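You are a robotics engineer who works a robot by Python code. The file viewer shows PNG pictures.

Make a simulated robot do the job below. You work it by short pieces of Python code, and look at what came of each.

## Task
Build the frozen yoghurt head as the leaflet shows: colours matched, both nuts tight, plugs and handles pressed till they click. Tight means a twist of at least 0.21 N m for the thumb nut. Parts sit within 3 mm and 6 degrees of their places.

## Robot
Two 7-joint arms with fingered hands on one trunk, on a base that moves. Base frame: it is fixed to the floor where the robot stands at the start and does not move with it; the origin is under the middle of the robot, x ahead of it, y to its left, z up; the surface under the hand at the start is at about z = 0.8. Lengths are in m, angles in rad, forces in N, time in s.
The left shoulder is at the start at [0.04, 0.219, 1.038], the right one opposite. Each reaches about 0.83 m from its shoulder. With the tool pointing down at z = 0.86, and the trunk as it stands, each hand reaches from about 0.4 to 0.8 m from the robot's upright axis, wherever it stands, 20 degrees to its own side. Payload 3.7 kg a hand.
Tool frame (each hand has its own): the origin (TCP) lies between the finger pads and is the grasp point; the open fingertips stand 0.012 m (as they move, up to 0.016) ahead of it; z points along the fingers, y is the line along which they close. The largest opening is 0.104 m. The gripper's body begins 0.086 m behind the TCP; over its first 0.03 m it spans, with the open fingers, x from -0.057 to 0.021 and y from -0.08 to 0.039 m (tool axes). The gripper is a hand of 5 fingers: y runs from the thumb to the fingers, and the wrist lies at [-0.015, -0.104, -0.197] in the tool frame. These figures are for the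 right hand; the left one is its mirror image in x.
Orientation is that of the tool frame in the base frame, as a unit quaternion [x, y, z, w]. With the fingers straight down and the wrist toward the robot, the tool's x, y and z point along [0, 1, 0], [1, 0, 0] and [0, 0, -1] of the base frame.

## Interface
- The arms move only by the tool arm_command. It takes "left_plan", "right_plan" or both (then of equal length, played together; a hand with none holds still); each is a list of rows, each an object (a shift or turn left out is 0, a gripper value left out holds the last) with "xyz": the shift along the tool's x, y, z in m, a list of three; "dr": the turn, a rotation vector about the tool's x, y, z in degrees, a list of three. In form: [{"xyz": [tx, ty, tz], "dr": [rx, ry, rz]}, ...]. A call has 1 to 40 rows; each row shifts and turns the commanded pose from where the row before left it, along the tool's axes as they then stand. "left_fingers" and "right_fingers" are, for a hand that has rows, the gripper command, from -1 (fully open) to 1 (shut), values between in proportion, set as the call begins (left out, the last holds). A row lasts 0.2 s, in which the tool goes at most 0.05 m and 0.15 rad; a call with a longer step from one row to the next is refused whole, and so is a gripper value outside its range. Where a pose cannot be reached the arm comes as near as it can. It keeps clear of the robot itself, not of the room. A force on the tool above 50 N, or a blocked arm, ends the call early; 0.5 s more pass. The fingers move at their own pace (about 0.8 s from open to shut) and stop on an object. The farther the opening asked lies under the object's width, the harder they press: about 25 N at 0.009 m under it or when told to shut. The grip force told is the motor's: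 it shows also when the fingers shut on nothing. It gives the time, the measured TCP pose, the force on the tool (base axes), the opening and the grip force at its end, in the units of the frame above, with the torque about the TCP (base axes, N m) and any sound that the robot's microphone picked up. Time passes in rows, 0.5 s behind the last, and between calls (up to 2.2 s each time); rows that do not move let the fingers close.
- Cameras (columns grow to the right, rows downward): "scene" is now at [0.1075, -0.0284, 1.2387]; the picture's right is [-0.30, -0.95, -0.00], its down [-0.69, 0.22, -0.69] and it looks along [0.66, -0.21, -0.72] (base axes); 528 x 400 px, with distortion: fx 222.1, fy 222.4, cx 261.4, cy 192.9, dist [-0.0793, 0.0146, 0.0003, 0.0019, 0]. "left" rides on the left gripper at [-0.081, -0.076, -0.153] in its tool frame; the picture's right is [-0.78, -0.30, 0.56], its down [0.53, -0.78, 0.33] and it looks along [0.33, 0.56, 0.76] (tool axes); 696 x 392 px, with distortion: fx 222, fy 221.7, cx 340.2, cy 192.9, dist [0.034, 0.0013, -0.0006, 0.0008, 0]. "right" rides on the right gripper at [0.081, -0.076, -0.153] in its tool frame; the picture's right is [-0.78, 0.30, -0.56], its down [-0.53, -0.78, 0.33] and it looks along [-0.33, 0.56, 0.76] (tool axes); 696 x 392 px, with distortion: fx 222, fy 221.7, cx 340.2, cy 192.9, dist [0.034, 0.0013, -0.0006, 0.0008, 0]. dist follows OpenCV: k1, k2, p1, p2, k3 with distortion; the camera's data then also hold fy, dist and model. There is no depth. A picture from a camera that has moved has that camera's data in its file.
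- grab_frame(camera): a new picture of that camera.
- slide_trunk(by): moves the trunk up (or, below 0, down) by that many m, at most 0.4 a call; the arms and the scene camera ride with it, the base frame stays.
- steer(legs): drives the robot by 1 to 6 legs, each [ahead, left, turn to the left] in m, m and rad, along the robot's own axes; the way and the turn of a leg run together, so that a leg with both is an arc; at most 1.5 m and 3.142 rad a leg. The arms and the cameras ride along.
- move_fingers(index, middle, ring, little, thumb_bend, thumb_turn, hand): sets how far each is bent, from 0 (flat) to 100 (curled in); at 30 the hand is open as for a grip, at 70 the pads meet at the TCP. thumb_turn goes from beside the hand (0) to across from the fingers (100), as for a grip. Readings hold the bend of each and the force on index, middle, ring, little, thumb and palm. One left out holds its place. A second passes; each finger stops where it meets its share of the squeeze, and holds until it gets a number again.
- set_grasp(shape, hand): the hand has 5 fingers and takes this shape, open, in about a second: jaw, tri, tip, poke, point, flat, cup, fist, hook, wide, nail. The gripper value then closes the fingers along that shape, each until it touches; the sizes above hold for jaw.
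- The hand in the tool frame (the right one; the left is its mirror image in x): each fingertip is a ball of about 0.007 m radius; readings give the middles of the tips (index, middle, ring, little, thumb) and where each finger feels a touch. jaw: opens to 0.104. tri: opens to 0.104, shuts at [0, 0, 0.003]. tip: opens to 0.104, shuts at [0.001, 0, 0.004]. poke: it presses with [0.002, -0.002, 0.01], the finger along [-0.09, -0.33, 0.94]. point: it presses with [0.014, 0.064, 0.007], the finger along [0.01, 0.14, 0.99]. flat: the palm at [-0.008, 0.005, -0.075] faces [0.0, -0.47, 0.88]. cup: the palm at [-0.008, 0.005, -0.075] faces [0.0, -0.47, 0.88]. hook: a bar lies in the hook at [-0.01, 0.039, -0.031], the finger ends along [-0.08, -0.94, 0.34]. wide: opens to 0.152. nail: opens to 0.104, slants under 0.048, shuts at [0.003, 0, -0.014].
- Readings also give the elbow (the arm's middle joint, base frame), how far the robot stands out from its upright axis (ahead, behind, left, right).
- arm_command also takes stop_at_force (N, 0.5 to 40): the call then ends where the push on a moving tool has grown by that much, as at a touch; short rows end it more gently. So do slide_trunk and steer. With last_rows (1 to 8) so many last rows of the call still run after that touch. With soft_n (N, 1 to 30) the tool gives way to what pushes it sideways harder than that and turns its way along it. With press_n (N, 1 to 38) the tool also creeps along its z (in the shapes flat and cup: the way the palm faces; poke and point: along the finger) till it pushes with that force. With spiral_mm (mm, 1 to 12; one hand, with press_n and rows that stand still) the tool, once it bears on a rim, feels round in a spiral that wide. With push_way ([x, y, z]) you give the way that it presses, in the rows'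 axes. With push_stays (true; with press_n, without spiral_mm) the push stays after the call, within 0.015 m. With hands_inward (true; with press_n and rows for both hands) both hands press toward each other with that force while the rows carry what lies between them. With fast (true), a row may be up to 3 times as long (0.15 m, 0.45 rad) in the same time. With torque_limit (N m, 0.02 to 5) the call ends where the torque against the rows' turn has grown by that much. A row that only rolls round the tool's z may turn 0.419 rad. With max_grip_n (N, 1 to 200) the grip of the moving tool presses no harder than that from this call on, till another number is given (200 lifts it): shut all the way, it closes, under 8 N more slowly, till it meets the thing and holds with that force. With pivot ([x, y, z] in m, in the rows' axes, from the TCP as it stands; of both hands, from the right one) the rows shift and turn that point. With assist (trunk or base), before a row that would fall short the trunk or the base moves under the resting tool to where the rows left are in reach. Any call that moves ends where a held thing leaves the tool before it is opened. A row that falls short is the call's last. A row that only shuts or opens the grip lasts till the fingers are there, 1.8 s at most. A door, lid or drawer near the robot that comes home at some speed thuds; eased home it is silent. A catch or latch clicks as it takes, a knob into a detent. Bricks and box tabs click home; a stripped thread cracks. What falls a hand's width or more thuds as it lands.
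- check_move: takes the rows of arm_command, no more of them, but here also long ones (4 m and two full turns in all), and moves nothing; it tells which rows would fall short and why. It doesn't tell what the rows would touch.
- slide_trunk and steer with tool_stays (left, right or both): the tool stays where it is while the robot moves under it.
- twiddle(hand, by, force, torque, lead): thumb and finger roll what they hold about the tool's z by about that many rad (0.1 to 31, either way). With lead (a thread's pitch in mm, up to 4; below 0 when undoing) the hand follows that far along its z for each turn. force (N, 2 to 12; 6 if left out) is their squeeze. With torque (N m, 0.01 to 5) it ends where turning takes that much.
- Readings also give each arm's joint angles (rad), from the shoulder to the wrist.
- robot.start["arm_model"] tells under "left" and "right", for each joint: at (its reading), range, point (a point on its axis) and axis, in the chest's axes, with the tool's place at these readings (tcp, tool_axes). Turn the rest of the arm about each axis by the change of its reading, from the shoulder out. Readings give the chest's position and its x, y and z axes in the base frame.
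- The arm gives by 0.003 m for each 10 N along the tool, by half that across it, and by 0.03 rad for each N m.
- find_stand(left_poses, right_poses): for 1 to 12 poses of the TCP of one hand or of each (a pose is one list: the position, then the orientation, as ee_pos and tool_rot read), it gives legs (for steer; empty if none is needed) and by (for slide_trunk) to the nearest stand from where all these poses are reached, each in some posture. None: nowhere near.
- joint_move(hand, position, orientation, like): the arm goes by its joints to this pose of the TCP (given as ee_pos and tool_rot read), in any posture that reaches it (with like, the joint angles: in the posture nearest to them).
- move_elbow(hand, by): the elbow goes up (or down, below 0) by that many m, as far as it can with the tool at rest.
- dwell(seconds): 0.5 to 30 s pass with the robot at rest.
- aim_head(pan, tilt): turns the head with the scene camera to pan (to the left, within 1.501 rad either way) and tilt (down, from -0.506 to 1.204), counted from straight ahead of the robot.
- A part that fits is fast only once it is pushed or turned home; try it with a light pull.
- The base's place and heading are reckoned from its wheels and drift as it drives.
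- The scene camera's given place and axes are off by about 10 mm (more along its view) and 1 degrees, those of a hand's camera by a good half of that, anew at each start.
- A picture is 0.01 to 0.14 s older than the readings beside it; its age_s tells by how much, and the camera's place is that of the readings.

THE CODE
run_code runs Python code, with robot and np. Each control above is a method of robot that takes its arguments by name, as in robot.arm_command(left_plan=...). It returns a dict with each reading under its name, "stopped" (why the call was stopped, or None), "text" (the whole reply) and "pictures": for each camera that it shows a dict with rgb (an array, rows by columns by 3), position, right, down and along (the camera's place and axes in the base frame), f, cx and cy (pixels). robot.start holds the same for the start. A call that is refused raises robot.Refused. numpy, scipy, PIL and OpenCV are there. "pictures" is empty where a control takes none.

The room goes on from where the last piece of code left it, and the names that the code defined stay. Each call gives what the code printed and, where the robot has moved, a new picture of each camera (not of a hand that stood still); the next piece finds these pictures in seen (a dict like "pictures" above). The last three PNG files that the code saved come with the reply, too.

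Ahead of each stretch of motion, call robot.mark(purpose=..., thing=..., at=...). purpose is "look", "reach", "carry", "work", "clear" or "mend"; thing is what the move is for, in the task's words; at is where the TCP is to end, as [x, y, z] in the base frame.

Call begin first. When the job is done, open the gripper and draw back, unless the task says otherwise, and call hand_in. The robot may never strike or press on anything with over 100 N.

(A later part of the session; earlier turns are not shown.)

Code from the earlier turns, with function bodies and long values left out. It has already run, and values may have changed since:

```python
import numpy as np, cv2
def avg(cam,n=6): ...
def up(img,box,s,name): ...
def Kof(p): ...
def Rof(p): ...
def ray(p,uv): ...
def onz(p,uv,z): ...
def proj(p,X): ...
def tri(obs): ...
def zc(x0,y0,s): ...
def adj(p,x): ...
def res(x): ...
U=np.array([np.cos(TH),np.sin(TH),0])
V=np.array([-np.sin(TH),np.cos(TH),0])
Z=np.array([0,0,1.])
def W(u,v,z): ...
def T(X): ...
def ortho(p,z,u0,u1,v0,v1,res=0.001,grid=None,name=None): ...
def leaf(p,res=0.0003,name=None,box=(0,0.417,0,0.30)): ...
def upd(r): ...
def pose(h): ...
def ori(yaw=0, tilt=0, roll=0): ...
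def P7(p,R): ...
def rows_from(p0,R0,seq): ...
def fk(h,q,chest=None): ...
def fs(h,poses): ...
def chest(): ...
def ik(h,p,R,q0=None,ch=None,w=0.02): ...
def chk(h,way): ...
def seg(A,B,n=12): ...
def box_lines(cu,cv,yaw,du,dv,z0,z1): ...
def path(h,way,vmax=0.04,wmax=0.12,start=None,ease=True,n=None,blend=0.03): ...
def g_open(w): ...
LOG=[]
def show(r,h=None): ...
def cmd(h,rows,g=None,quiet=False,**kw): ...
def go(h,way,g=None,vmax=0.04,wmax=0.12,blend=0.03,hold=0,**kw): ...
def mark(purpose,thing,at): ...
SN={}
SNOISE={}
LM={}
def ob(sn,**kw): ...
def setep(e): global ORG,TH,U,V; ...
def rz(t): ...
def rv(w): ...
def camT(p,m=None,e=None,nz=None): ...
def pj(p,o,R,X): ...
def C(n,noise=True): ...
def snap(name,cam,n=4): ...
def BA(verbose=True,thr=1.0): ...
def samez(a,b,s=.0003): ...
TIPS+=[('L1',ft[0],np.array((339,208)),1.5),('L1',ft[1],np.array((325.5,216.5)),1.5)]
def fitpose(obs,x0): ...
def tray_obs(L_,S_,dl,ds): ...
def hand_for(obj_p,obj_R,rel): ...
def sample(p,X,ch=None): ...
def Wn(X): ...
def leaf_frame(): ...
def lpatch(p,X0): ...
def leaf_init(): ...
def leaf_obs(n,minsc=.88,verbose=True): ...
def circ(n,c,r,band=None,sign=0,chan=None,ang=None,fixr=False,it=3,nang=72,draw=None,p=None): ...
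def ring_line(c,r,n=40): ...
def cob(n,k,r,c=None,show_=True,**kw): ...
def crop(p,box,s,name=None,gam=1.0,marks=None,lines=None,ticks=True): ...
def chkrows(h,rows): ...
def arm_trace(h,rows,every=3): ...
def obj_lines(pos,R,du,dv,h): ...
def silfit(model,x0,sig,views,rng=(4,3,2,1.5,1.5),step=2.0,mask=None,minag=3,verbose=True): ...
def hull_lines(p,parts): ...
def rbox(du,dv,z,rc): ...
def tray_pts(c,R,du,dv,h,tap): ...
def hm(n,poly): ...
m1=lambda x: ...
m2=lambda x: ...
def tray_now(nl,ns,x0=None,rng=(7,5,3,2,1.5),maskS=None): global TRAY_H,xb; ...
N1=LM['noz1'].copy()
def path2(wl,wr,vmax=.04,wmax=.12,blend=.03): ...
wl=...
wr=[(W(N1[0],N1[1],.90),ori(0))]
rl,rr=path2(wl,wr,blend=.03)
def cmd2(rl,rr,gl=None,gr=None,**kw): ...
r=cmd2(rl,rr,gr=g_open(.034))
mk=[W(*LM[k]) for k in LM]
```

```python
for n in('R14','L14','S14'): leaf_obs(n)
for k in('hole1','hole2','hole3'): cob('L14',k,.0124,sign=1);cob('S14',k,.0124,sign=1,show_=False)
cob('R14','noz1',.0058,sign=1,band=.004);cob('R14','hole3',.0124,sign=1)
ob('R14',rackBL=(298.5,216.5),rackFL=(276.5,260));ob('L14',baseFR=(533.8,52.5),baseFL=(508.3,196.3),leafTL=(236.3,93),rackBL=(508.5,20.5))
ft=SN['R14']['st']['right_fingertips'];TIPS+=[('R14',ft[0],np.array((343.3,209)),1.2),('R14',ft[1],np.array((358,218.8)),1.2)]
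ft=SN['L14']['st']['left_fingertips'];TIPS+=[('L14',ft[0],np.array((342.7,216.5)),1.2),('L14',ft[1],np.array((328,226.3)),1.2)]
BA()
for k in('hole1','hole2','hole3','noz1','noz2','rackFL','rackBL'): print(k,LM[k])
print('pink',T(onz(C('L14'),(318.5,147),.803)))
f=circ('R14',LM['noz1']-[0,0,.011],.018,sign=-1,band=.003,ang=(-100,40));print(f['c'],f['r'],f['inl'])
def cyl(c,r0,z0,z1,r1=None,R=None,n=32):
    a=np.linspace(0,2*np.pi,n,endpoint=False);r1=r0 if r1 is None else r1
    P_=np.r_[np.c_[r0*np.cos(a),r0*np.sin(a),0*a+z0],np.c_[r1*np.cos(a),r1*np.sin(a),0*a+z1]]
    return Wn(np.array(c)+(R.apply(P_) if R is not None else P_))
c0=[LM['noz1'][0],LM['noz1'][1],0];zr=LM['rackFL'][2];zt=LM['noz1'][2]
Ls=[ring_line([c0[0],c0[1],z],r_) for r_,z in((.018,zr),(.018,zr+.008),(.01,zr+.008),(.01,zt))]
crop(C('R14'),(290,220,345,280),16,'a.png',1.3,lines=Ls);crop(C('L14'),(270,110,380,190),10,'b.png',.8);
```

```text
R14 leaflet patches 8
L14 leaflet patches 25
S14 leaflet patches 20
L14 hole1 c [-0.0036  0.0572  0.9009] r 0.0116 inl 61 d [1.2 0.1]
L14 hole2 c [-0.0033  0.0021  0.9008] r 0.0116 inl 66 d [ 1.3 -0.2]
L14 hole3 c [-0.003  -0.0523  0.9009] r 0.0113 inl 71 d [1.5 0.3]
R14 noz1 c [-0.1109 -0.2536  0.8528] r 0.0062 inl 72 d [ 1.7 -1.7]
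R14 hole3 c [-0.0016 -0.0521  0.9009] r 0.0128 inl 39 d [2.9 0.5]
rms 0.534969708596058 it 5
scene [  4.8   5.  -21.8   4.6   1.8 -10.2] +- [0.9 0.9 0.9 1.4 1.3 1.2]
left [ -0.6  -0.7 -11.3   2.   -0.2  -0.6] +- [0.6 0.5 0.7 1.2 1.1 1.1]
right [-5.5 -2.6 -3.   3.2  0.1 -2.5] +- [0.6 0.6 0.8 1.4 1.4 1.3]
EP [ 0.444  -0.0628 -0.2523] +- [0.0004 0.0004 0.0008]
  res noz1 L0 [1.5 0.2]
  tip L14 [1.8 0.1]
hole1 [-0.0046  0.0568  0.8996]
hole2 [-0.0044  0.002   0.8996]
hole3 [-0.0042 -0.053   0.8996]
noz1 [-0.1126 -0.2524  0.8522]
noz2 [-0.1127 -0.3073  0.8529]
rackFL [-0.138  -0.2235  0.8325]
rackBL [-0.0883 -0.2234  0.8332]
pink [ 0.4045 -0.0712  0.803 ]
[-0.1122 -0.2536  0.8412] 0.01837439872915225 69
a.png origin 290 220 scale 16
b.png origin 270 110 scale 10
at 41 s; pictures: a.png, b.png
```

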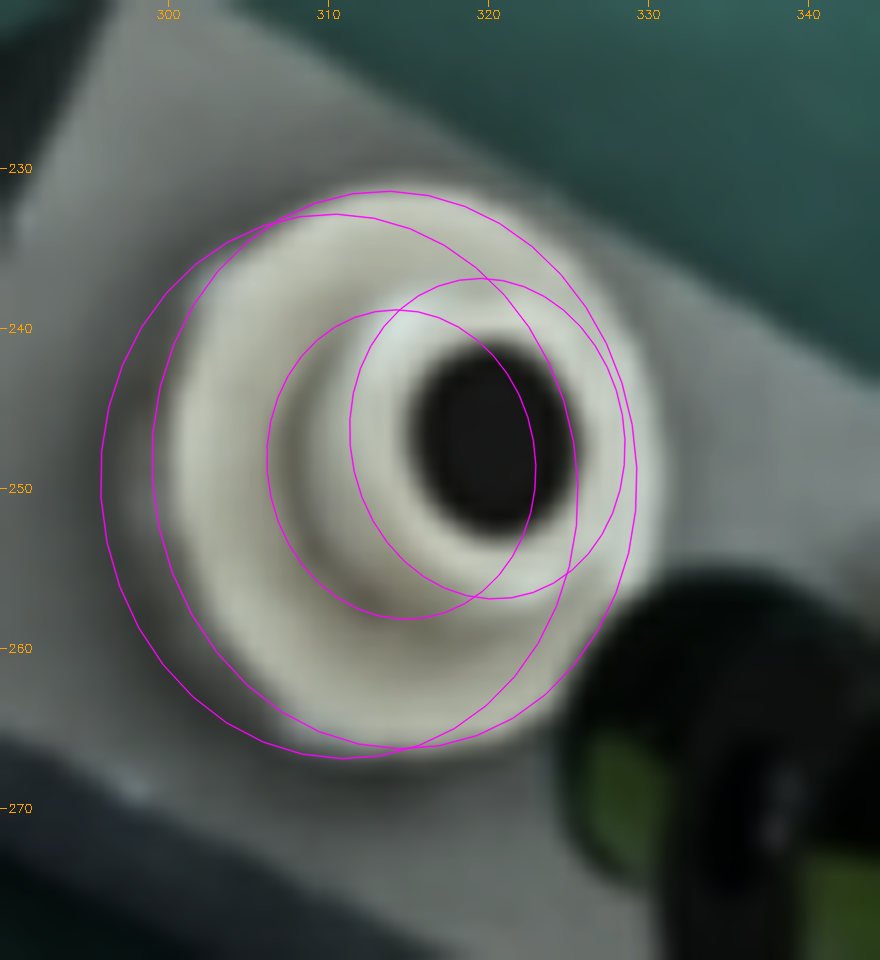

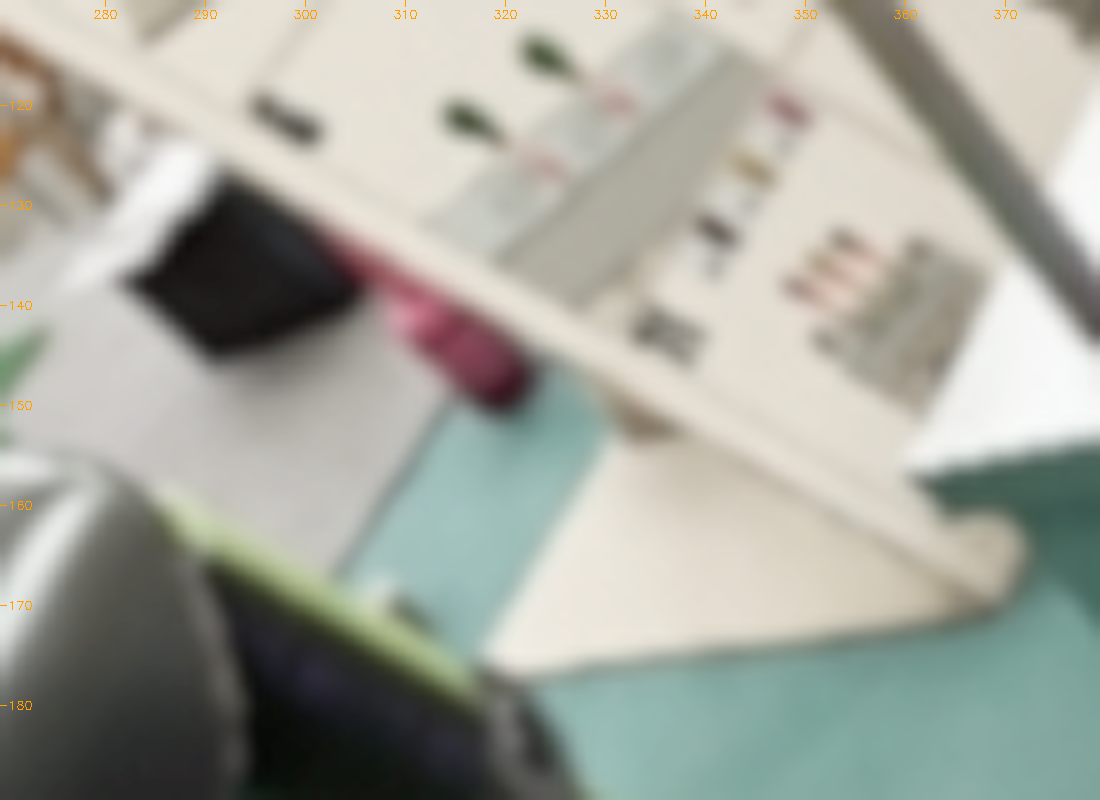

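```python
NZ=[np.array([-.1122,-.2534])]
G=W(*NZ[0],.8505);mark('reach','nozzle',G)
r=go('right',[(W(*NZ[0],.866),ori(0,2.5))],g=g_open(.028),vmax=.02)
snap('R15a','right')
r=go('right',[(W(*NZ[0],.849),ori(0,2.5))],vmax=.004,stop_at_force=2.5)
print(r['right_fingertips'])
snap('R15','right')
crop(C('R15a'),(300,190,400,290),9,'a.png',.8);crop(C('R15'),(300,190,400,290),9,'b.png',.8);
```

```text
right T [-0.1123 -0.2551  0.866 ] F [-0.6, 0.1, 0.4] M [0.01, 0.02, 0.01] w 0.0289 gf 0.1 ff [0.1, 0.0, 0.1, 0.0, 0.0, 0.1]
stopped: None | time: 42.2 | right joints allow a turn about the tool's z of: [5.061, -0.873]
right T [-0.1132 -0.2531  0.8501] F [0.4, 0.2, 1.7] M [-0.04, 0.01, 0.0] w 0.0291 gf 0.1 ff [0.1, 1.0, 0.0, 0.0, 0.9, 0.0]
stopped: None | time: 43.6 | right joints allow a turn about the tool's z of: [5.061, -0.873]
[[0.0096, 0.0218, 0.0054], [-0.0093, 0.0211, 0.0038], [-0.0257, -0.0073, -0.0562], [-0.0374, -0.0084, -0.0622], [0.0002, -0.0234, 0.0028]]
a.png origin 300 190 scale 9
b.png origin 300 190 scale 9
at 44 s; pictures: scene, right, a.png, b.png
```

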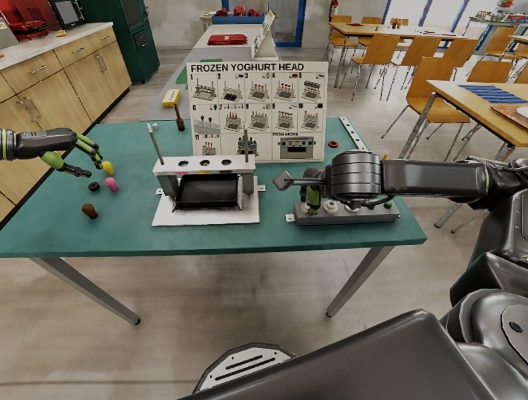

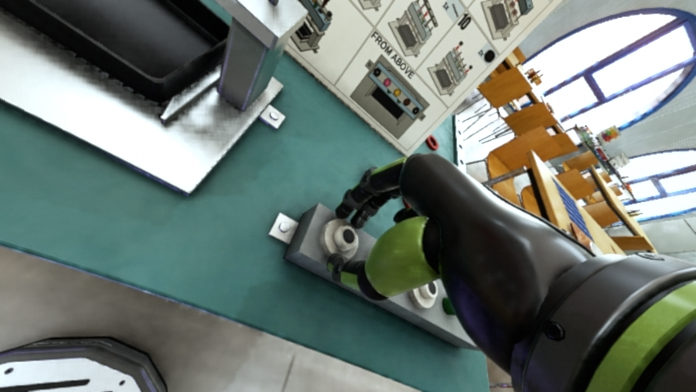

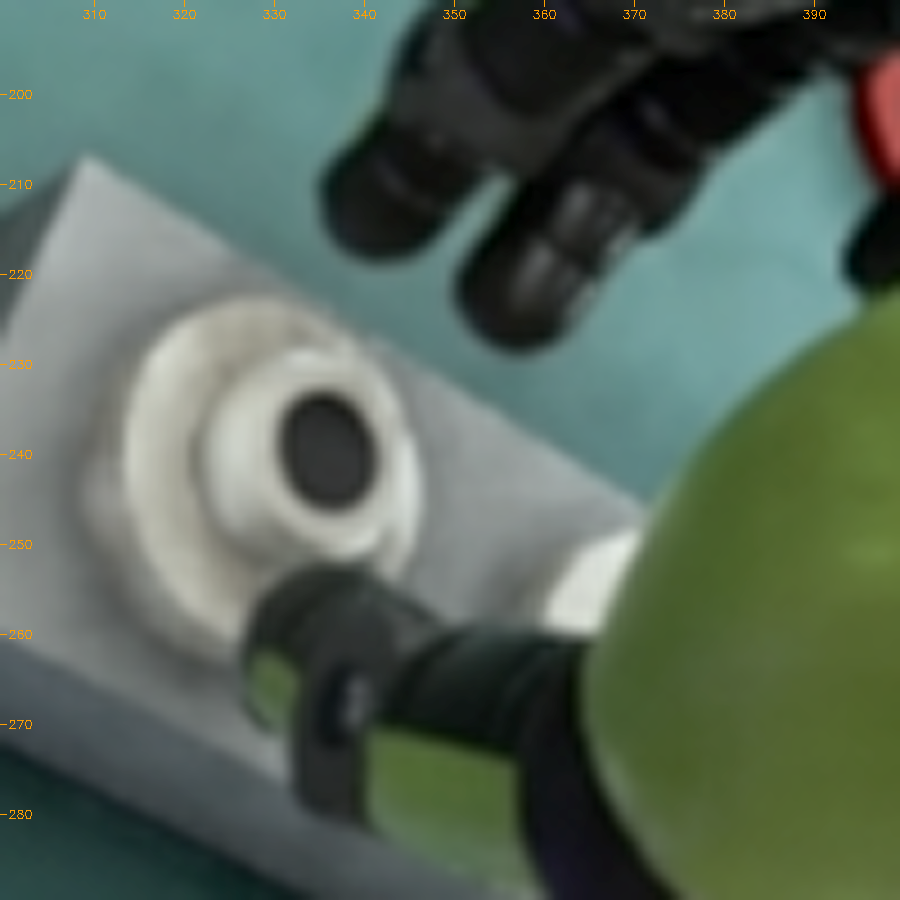

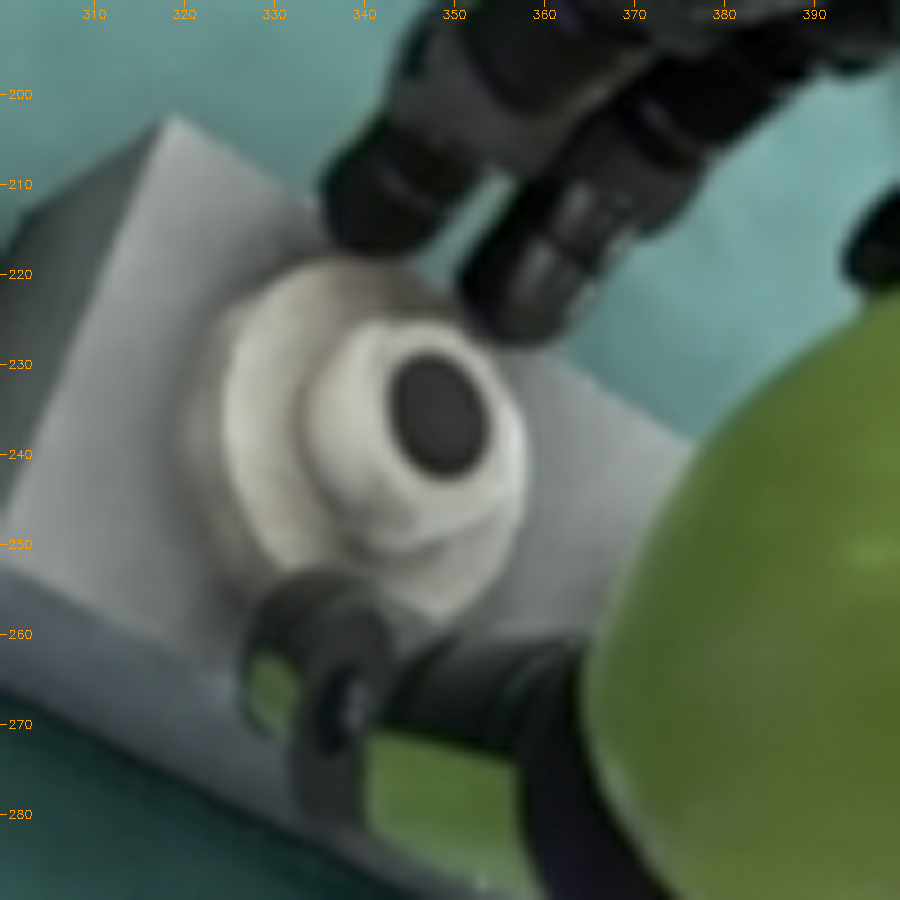

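```python
def dz_rows(h,dz,n=1,du=0,dv=0):
    _,R=pose(h);d=R.inv().apply(Z*dz+U*du+V*dv)/n;return [dict(xyz=[float(x) for x in d])]*n
r=cmd('right',dz_rows('right',.0013)+[{}]*3,g=1,max_grip_n=10);print(r['right_fingertips'])
snap('R16a','right')
mark('carry','nozzle',W(-.0046,.0568,.95))
if min(r['right_finger forces'][i] for i in(0,1,4))>.5:
    p0,R0_=pose('right');r=go('right',[(p0+Z*.06,R0_)],vmax=.015);print(r['right_fingertips'])
snap('R16','right');snap('S16','scene');snap('L16','left')
crop(C('R16a'),(300,190,400,290),9,'a.png',.8);crop(C('R16'),(280,190,400,290),9,'b.png',.8);crop(C('S16'),(275,150,365,230),11,'c.png',.8);
```

```text
right T [-0.1132 -0.2509  0.8522] F [-0.9, -0.5, 3.2] M [0.03, 0.06, 0.03] w 0.0252 gf 10.5 ff [2.3, 3.4, 0.0, 0.1, 7.9, 0.0]
stopped: None | time: 45.1 | right joints allow a turn about the tool's z of: [5.061, -0.873]
[[0.008, 0.016, 0.0028], [-0.0087, 0.0207, 0.0026], [-0.0255, -0.007, -0.0614], [-0.0373, -0.0071, -0.0668], [0.0005, -0.0163, 0.0013]]
right T [-0.1131 -0.2529  0.9117] F [0.4, 0.2, -0.6] M [-0.01, 0.0, 0.03] w 0.0238 gf 6.8 ff [0.9, 2.1, 0.0, 0.1, 3.8, 0.1]
stopped: None | time: 46.6 | right joints allow a turn about the tool's z of: [5.061, -0.873]
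[[0.0088, 0.0164, 0.0029], [-0.0098, 0.0204, 0.0044], [-0.0261, -0.0058, -0.0649], [-0.0362, -0.0056, -0.07], [0.0005, -0.0163, 0.0013]]
a.png origin 300 190 scale 9
b.png origin 280 190 scale 9
c.png origin 275 150 scale 11
at 47 s; pictures: scene, right, a.png, b.png, c.png
```

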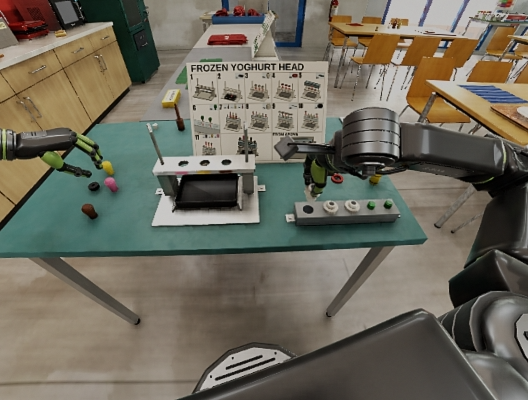

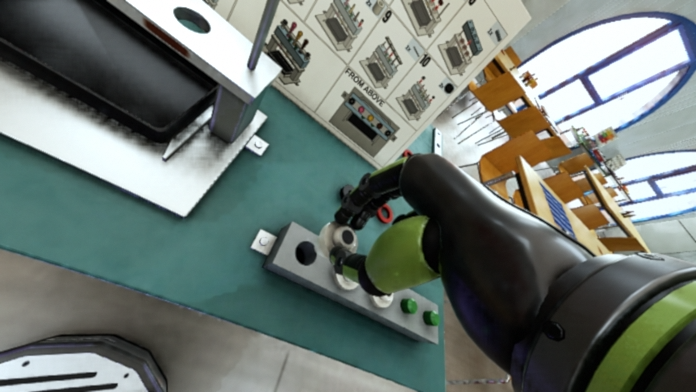

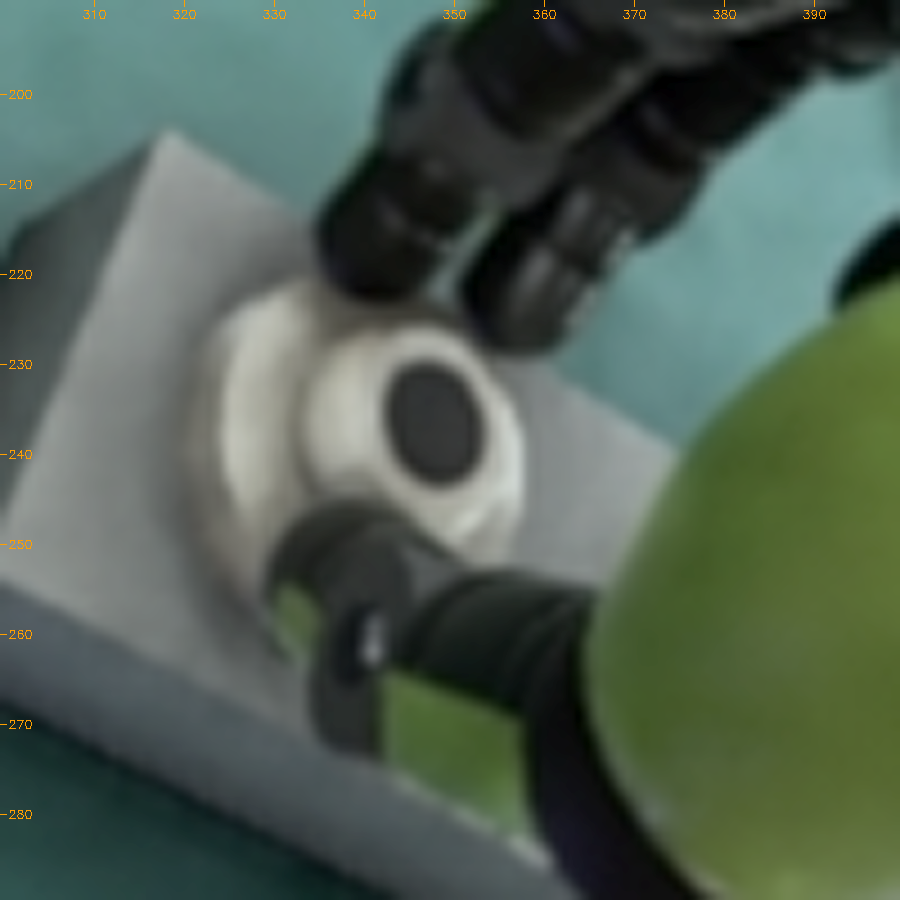

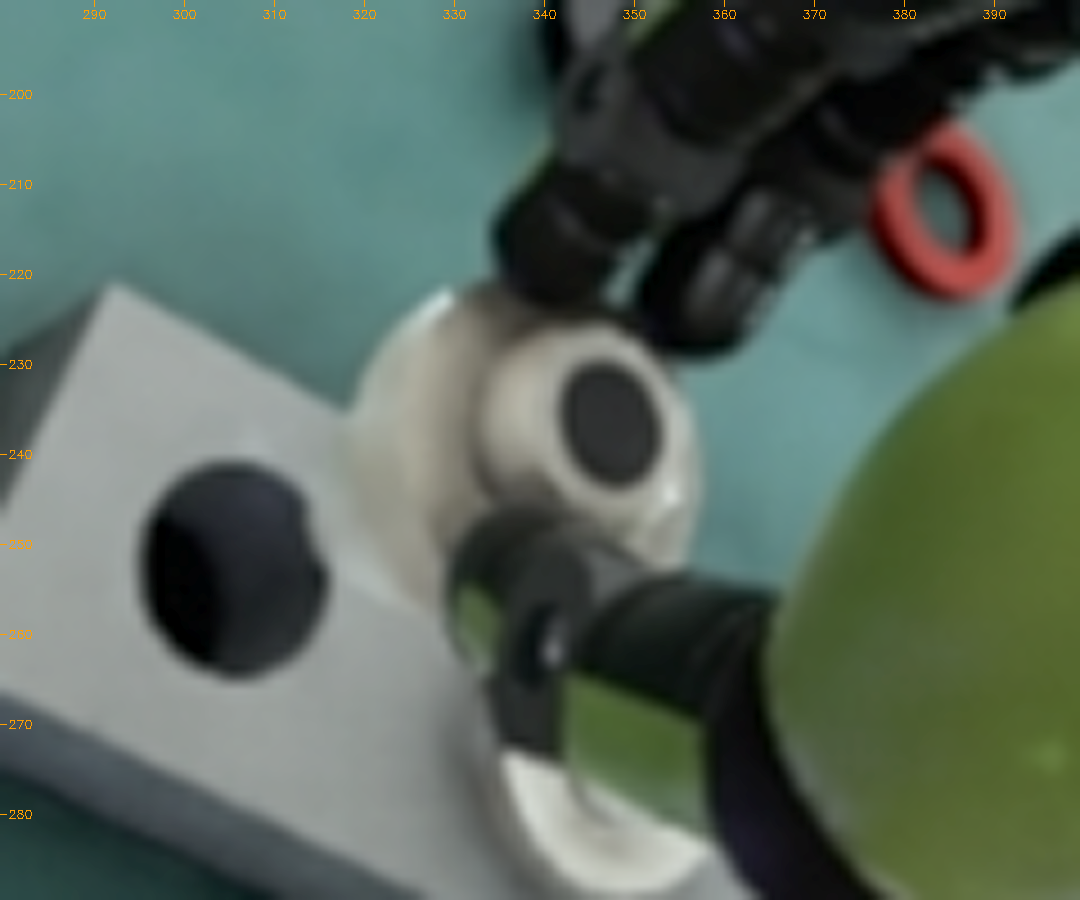

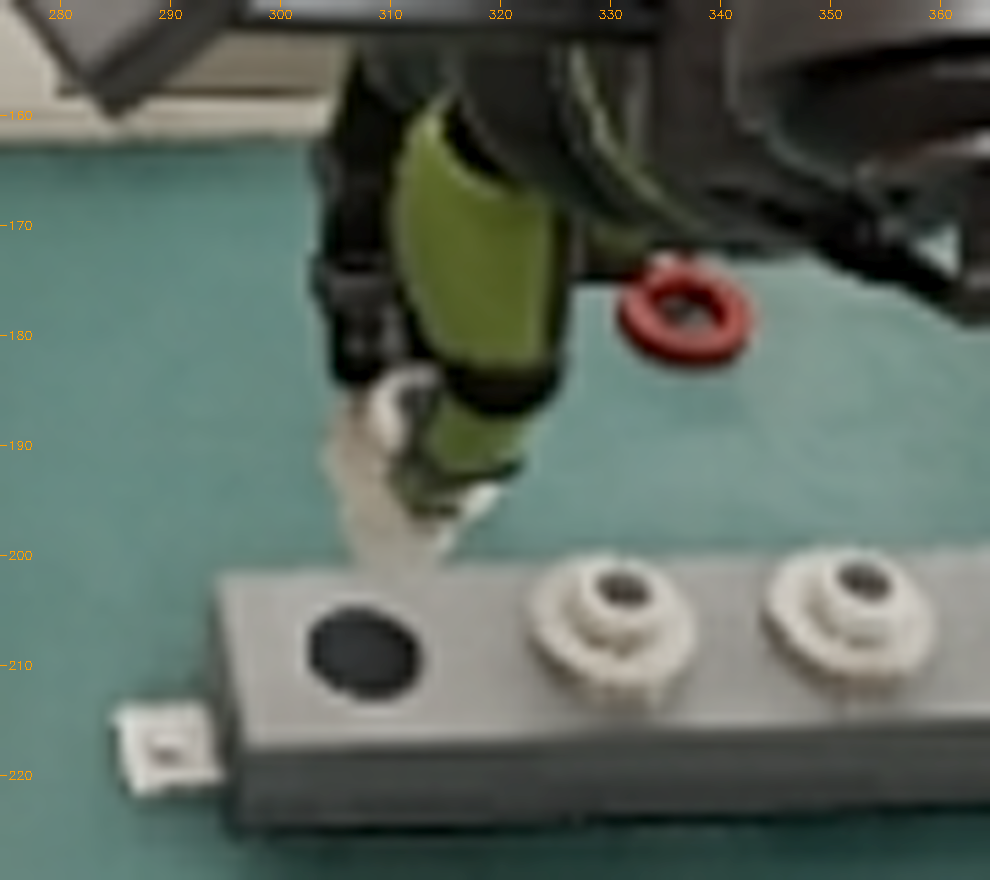

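```python
def held_circle(n,z,r=.0061,c=None,**kw):
    t=T(np.array(SN[n]['st'][SN[n]['cam']+'_ee_pos'])) if c is None else c
    return circ(n,[t[0],t[1],z],r,**kw)
H1=LM['hole1'];mark('carry','nozzle',W(H1[0],H1[1],.919))
r=go('right',[(W(-.10,-.20,.95),ori(0,2.5)),(W(-.09,-.03,.965),ori(0,2.5)),(W(H1[0]-.001,H1[1]+.001,.957),ori(0,2.5))],blend=.05)
snap('R17','right');snap('S17','scene');snap('L17','left')
crop(C('R17'),(280,170,420,310),7,'a.png',.9,lines=[ring_line(H1,.0124)]);crop(C('S17'),(150,110,230,185),12,'b.png',.9,lines=[ring_line(H1,.0124)]);crop(C('L17'),(330,50,430,150),9,'c.png',.9,lines=[ring_line(H1,.0124)]);
```

```text
right T [-0.0068  0.0576  0.9577] F [-0.1, -0.7, -0.4] M [-0.04, 0.0, 0.03] w 0.0238 gf 7.4 ff [1.0, 2.4, 0.0, 0.0, 3.9, 0.0]
stopped: None | time: 49.2 | right joints allow a turn about the tool's z of: [1.047, -1.047]
a.png origin 280 170 scale 7
b.png origin 150 110 scale 12
c.png origin 330 50 scale 9
at 49 s; pictures: scene, right, a.png, b.png, c.png
```

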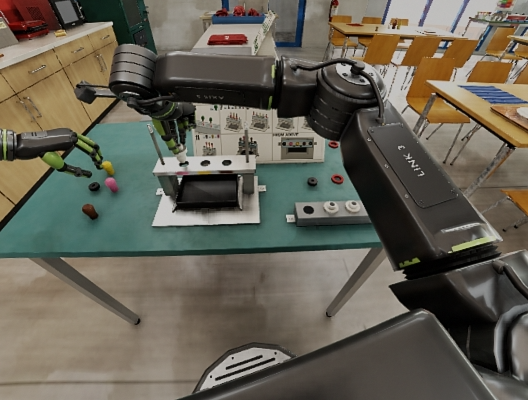

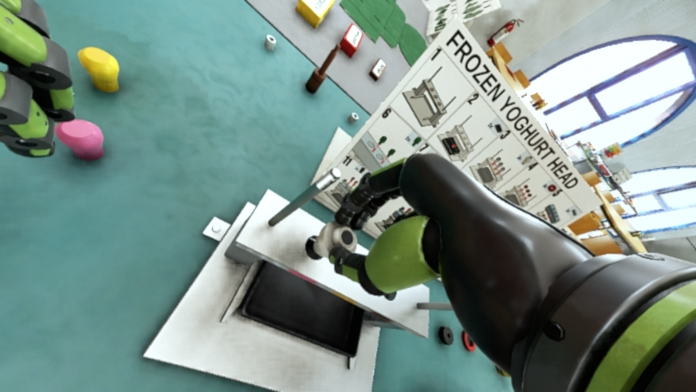

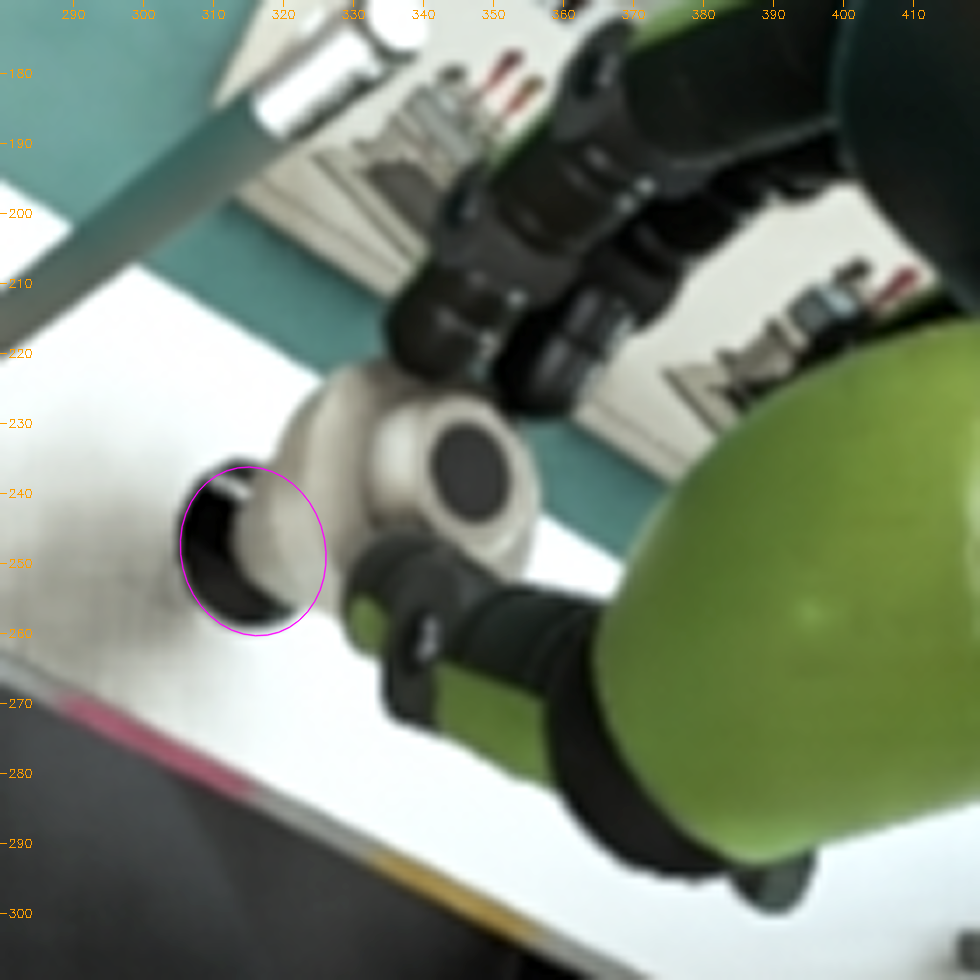

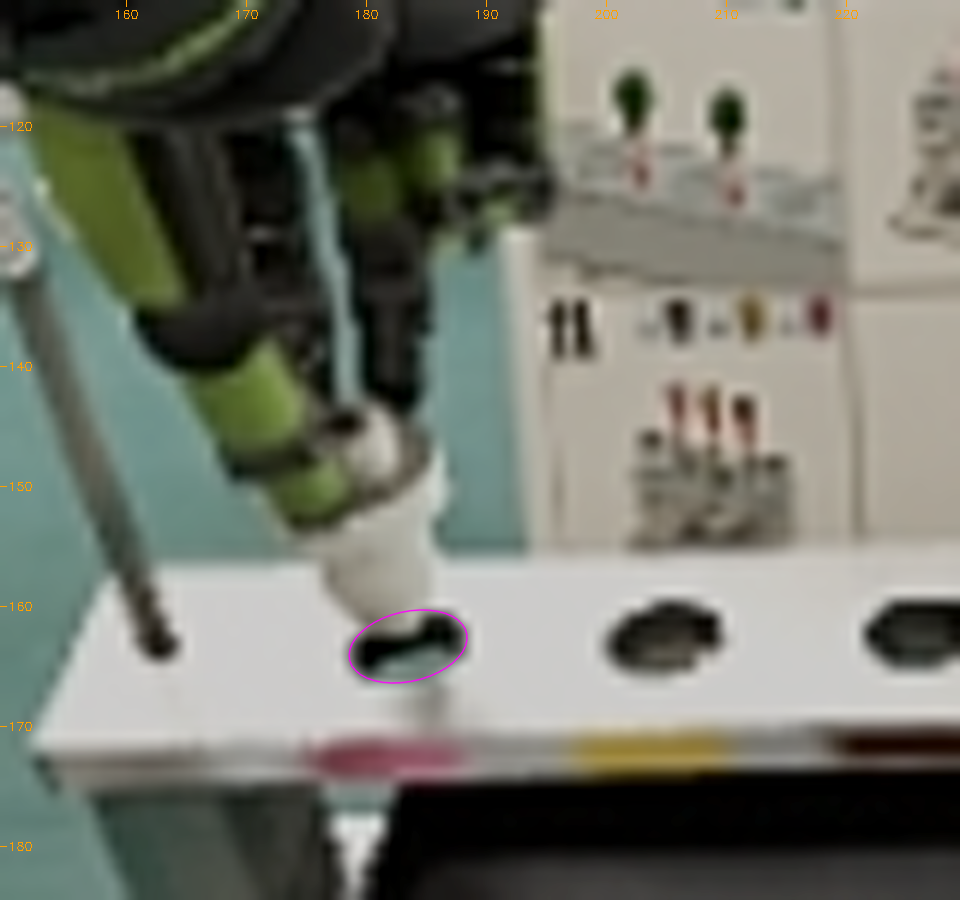

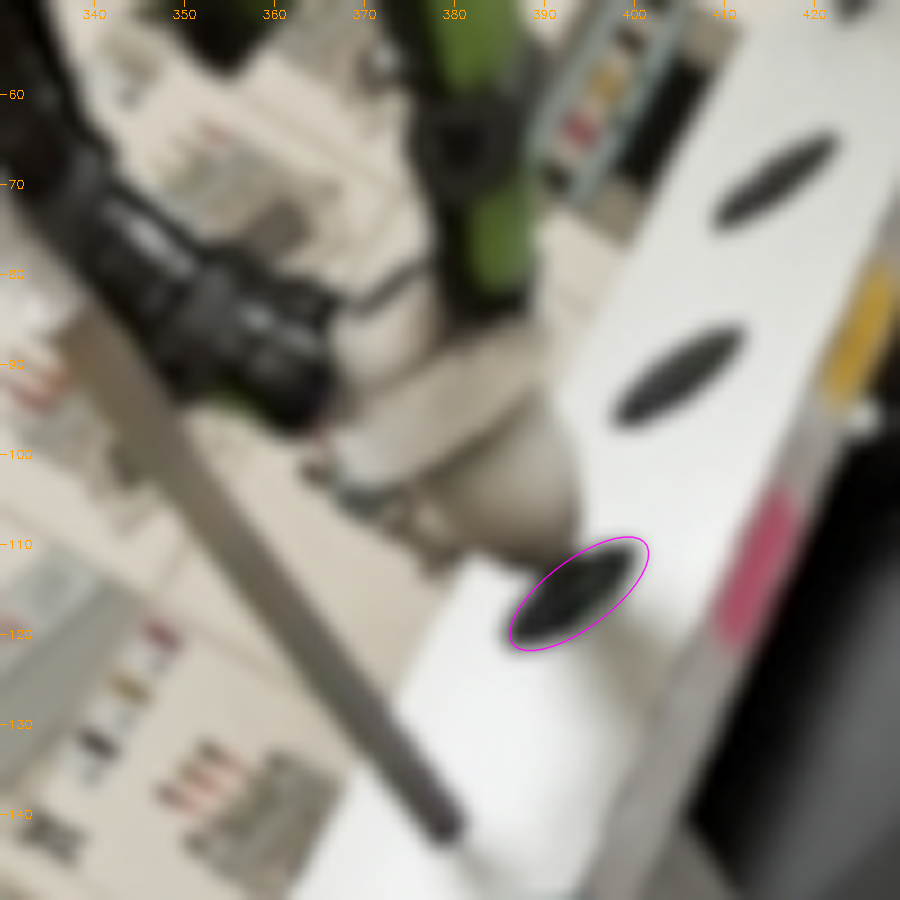

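```python
leaf_obs('R17');fh=cob('R17','hole1',.0124,sign=1,ang=(20,220),fixr=True);cob('R17','spacer',.0033,sign=1,band=.003);cob('R17','spacer2',.0033,sign=1,band=.003);cob('R17','studLt',.004,sign=-1,band=.002)
ob('R17',baseFL=(143.5,356.5),topBL=(269,189.5))
BA(verbose=False)
t=T(pose('right')[0]);fh=circ('R17',LM['hole1'],.0124,sign=1,ang=(20,220),fixr=True);fn=held_circle('R17',t[2],sign=1,band=.003)
d=(fh['c']-fn['c'])[:2];print(fh['c'],fn['c'],d)
if np.linalg.norm(d)<.004:
    p0,R0_=pose('right');p1=p0+d[0]*U+d[1]*V
    r=go('right',[(p1-Z*.012,R0_),(p1-Z*.043,R0_)],vmax=.008,blend=.004,stop_at_force=4)
snap('R18','right');snap('L18','left')
crop(C('R18'),(280,170,420,310),7,'a.png',.9);crop(C('L18'),(350,60,450,160),9,'c.png',.9,lines=[ring_line(LM['hole1'],.0184),ring_line(LM['hole1']+[0,0,.008],.0184)]);
```

```text
R17 leaflet patches 12
R17 hole1 c [-0.0039  0.0576  0.8996] r 0.0124 inl 71 d [0.7 0.9]
R17 spacer c [0.3565 0.2658 0.8184] r 0.0032 inl 72 d [-0.   0.1]
R17 spacer2 c [0.3512 0.0476 0.8182] r 0.0034 inl 72 d [0.6 0.5]
R17 studLt c [-0.0054  0.1103  1.0125] r 0.0030 inl 54 d [-0.7  0.7]
[-0.0047  0.0572  0.8993] [-0.0079  0.0581  0.9577] [ 0.0032 -0.0009]
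right T [-0.0027  0.0574  0.9278] F [0.1, -0.5, 0.1] M [0.0, -0.01, 0.05] w 0.014 gf 0.0 ff [0.0, 0.0, 0.0, 0.1, 0.1, 0.1]
stopped: stopped in row 6 (right hand): the held thing left the tool; the commanded pose is now the measured one | time: 51.2 | right joints allow a turn about the tool's z of: [1.047, -1.047] | stopped in row 6 (right hand): the held thing left the tool; the commanded pose is now the measured one
a.png origin 280 170 scale 7
c.png origin 350 60 scale 9
at 52 s; pictures: scene, right, a.png, c.png
```

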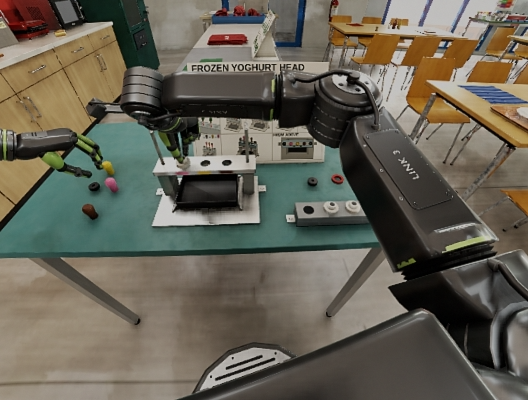

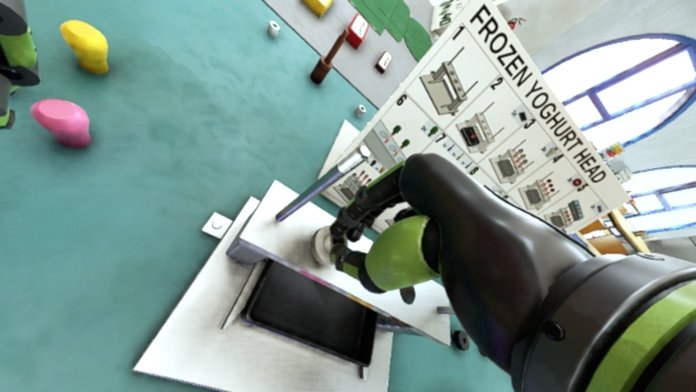

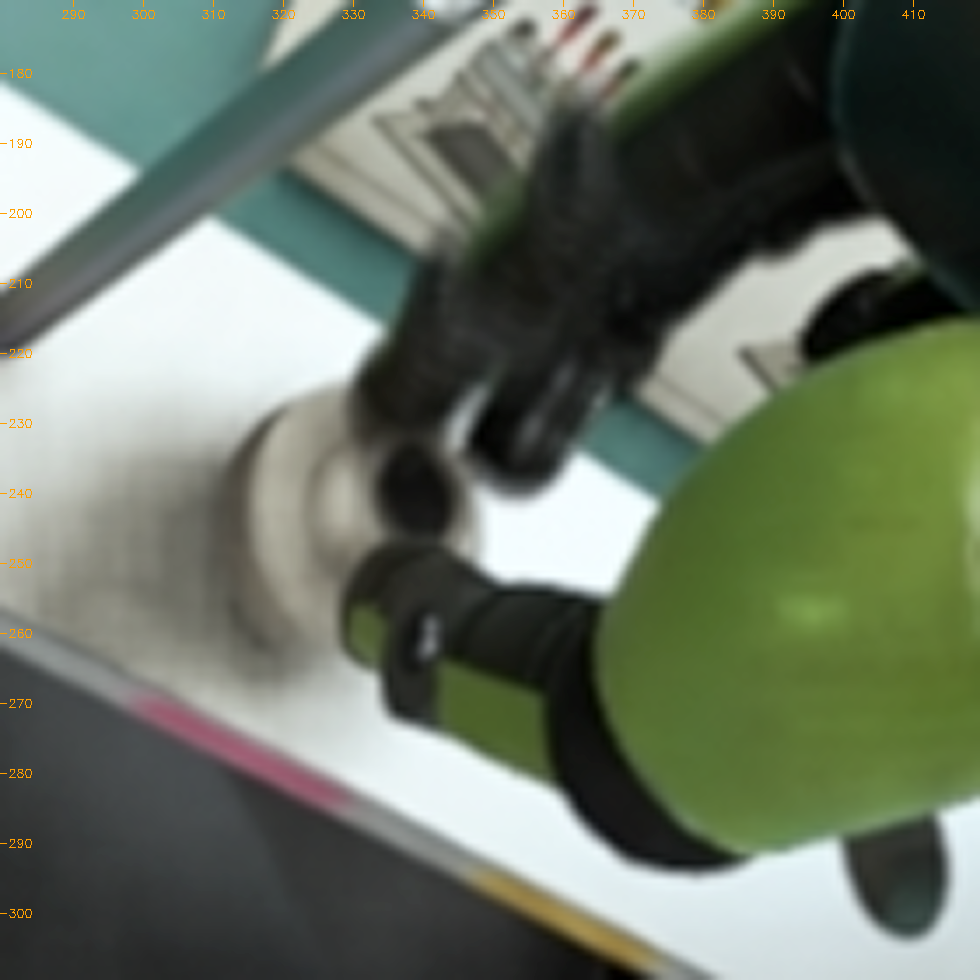

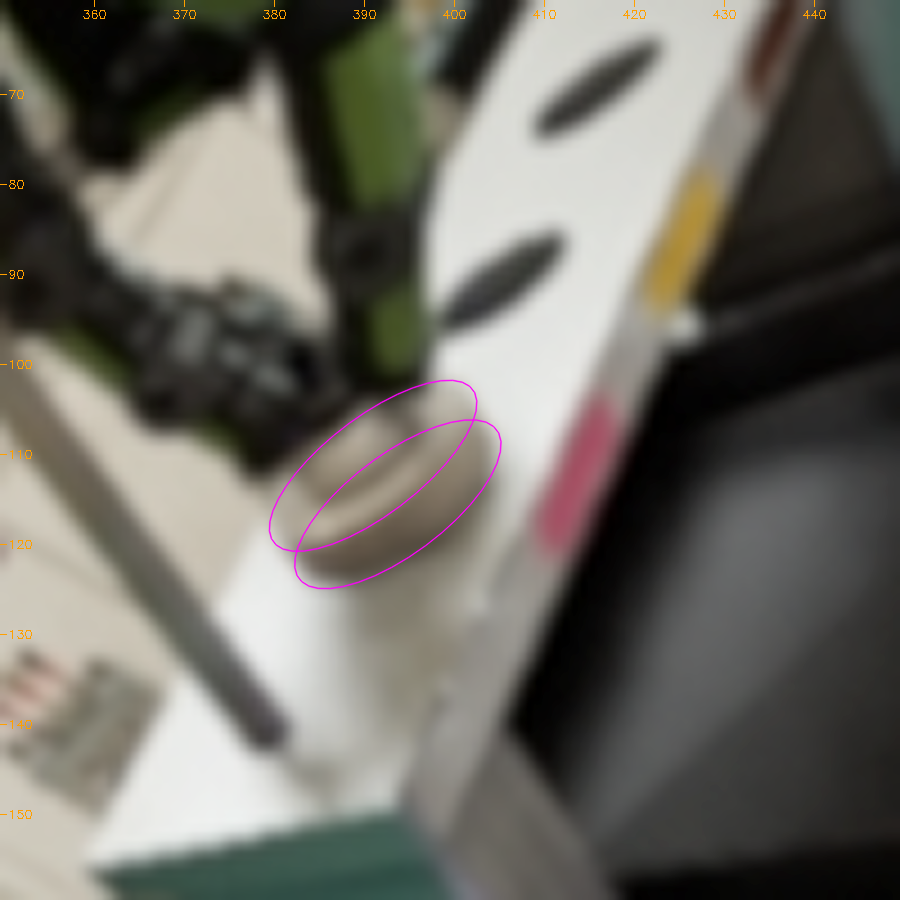

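```python
N2=np.array([-.1122,-.3083]);mark('reach','nozzle',W(*N2,.85))
r=go('right',[(W(-.004,.057,.96),ori(0,2.5)),(W(-.09,-.03,.97),ori(0)),(W(N2[0],N2[1],.93),ori(0))],g=g_open(.03),blend=.04)
r=upd(robot.set_grasp(shape='nail',hand='right'));print(r['right_fingertips'],r['right_bend'],r['right_grip_width'])
snap('R19','right');snap('S19','scene');snap('L19','left')
H1=LM['hole1'];Ls=[ring_line(H1,.0184),ring_line(H1+[0,0,.0085],.0184),ring_line(H1+[0,0,.0195],.006)]
crop(C('L19'),(360,70,430,140),13,'a.png',.9,lines=Ls);crop(C('S19'),(165,145,215,180),18,'b.png',1.5,lines=Ls);
```

```text
right T [-0.1121 -0.3086  0.9299] F [0.6, 0.0, 0.1] M [0.0, 0.02, 0.02] w 0.0287 gf 0.0 ff [0.0, 0.0, 0.0, 0.1, 0.0, 0.0]
stopped: None | time: 54.8 | right joints allow a turn about the tool's z of: [5.236, -0.698]
[[0.0005, 0.0577, 0.002], [-0.009, -0.0039, -0.0419], [-0.0245, -0.0073, -0.0548], [-0.0352, -0.0077, -0.063], [0.0003, -0.0575, 0.0021]] [30.0, 90.0, 95.0, 96.0, 30.0, 97.0] 0.103
a.png origin 360 70 scale 13
b.png origin 165 145 scale 18
at 56 s; pictures: scene, right, a.png, b.png
```

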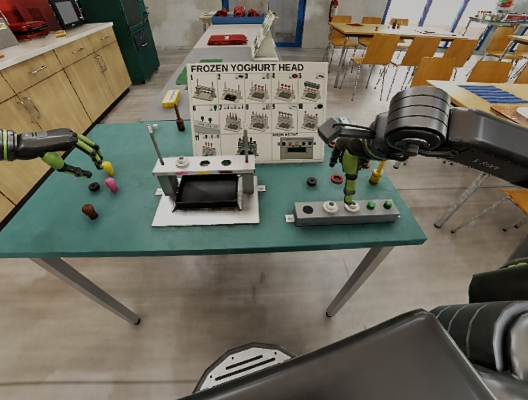

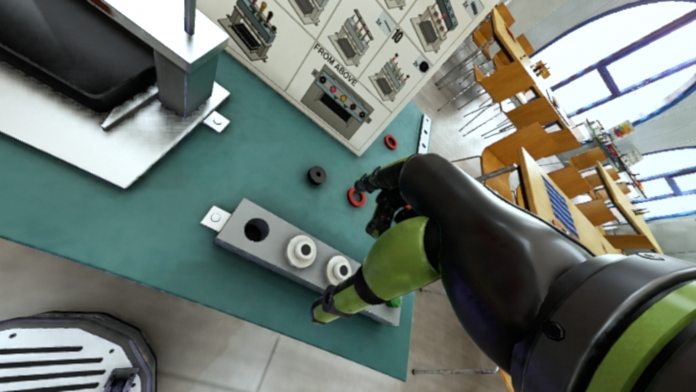

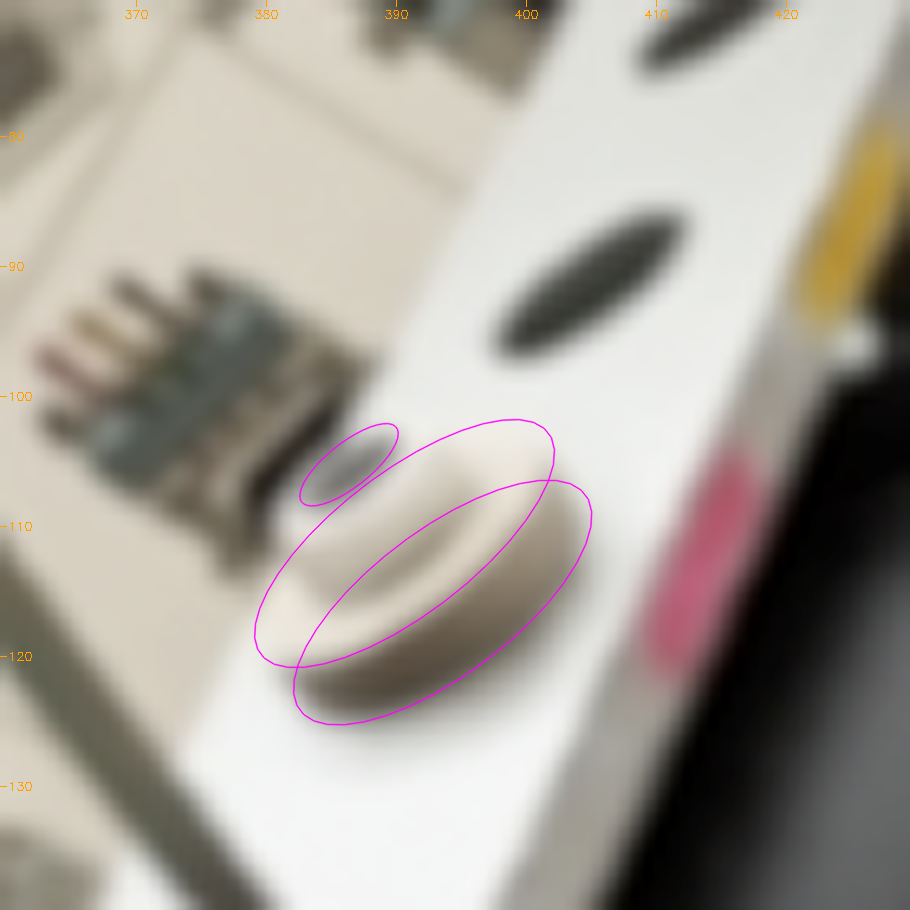

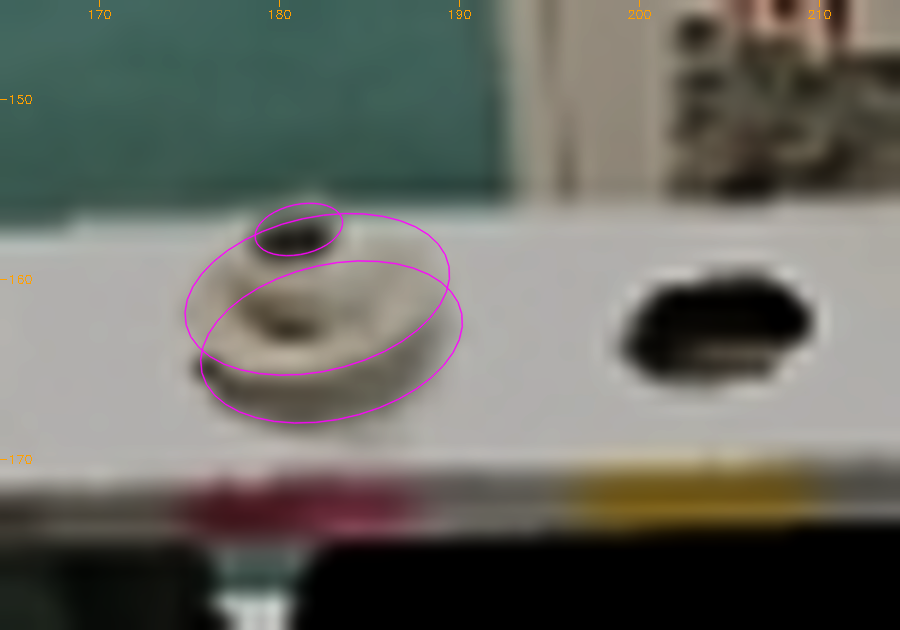

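```python
leaf_obs('R19');cob('R19','noz2',.006,sign=1,band=.003);LM['noz3']=LM['noz2']+[0,-.055,0]
for n in('R19','R6','S6','S16'): cob(n,'noz3',.006,sign=1,band=.003)
cob('R19','ring3',.0182,chan=(1,-1,0),sign=-1);cob('R19','nutR',.0035,sign=1,band=.003)
BA(verbose=False);print(LM['noz2'],LM['noz3'])
N2=LM['noz2'][:2]
r=go('right',[(W(*N2,.865),ori(0))],g=g_open(.044),vmax=.025)
print(r['right_fingertips'],r['right_bend'])
snap('R20','right');snap('S20','scene')
crop(C('R20'),(280,170,420,310),7,'a.png',.8);
```

```text
R19 leaflet patches 5
R19 noz2 c [-0.1122 -0.3076  0.853 ] r 0.0060 inl 72 d [ 1.1 -0. ]
R19 noz3 c [-0.1122 -0.3622  0.853 ] r 0.0059 inl 72 d [1.1 0.4]
R6 noz3 c [-0.113  -0.3623  0.853 ] r 0.0056 inl 72 d [0.3 0.2]
S6 noz3 c [-0.1129 -0.3624  0.853 ] r 0.0053 inl 72 d [0.4 0.1]
S16 noz3 c [-0.1135 -0.3624  0.853 ] r 0.0056 inl 72 d [-0.2  0.1]
R19 ring3 c [ 0.2124 -0.4141  0.8067] r 0.0191 inl 59 d [ 2.5 -0.9]
R19 nutR c [ 0.0127 -0.2925  0.8161] r 0.0037 inl 72 d [1.2 0. ]
[-0.1131 -0.3075  0.8531] [-0.1127 -0.3624  0.8527]
right T [-0.1134 -0.3072  0.8635] F [0.0, -0.1, -0.5] M [0.02, -0.02, 0.0] w 0.0483 gf 1.8 ff [0.0, 0.0, 0.1, 0.0, 0.1, 0.0]
stopped: None | time: 57.0 | right joints allow a turn about the tool's z of: [5.236, -0.698]
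[[0.0011, 0.0281, -0.0139], [-0.0088, -0.0046, -0.0474], [-0.0245, -0.0073, -0.0548], [-0.0352, -0.0077, -0.063], [0.0008, -0.032, -0.0112]] [63.0, 93.0, 95.0, 96.0, 38.0, 100.0]
a.png origin 280 170 scale 7
at 57 s; pictures: scene, right, a.png
```

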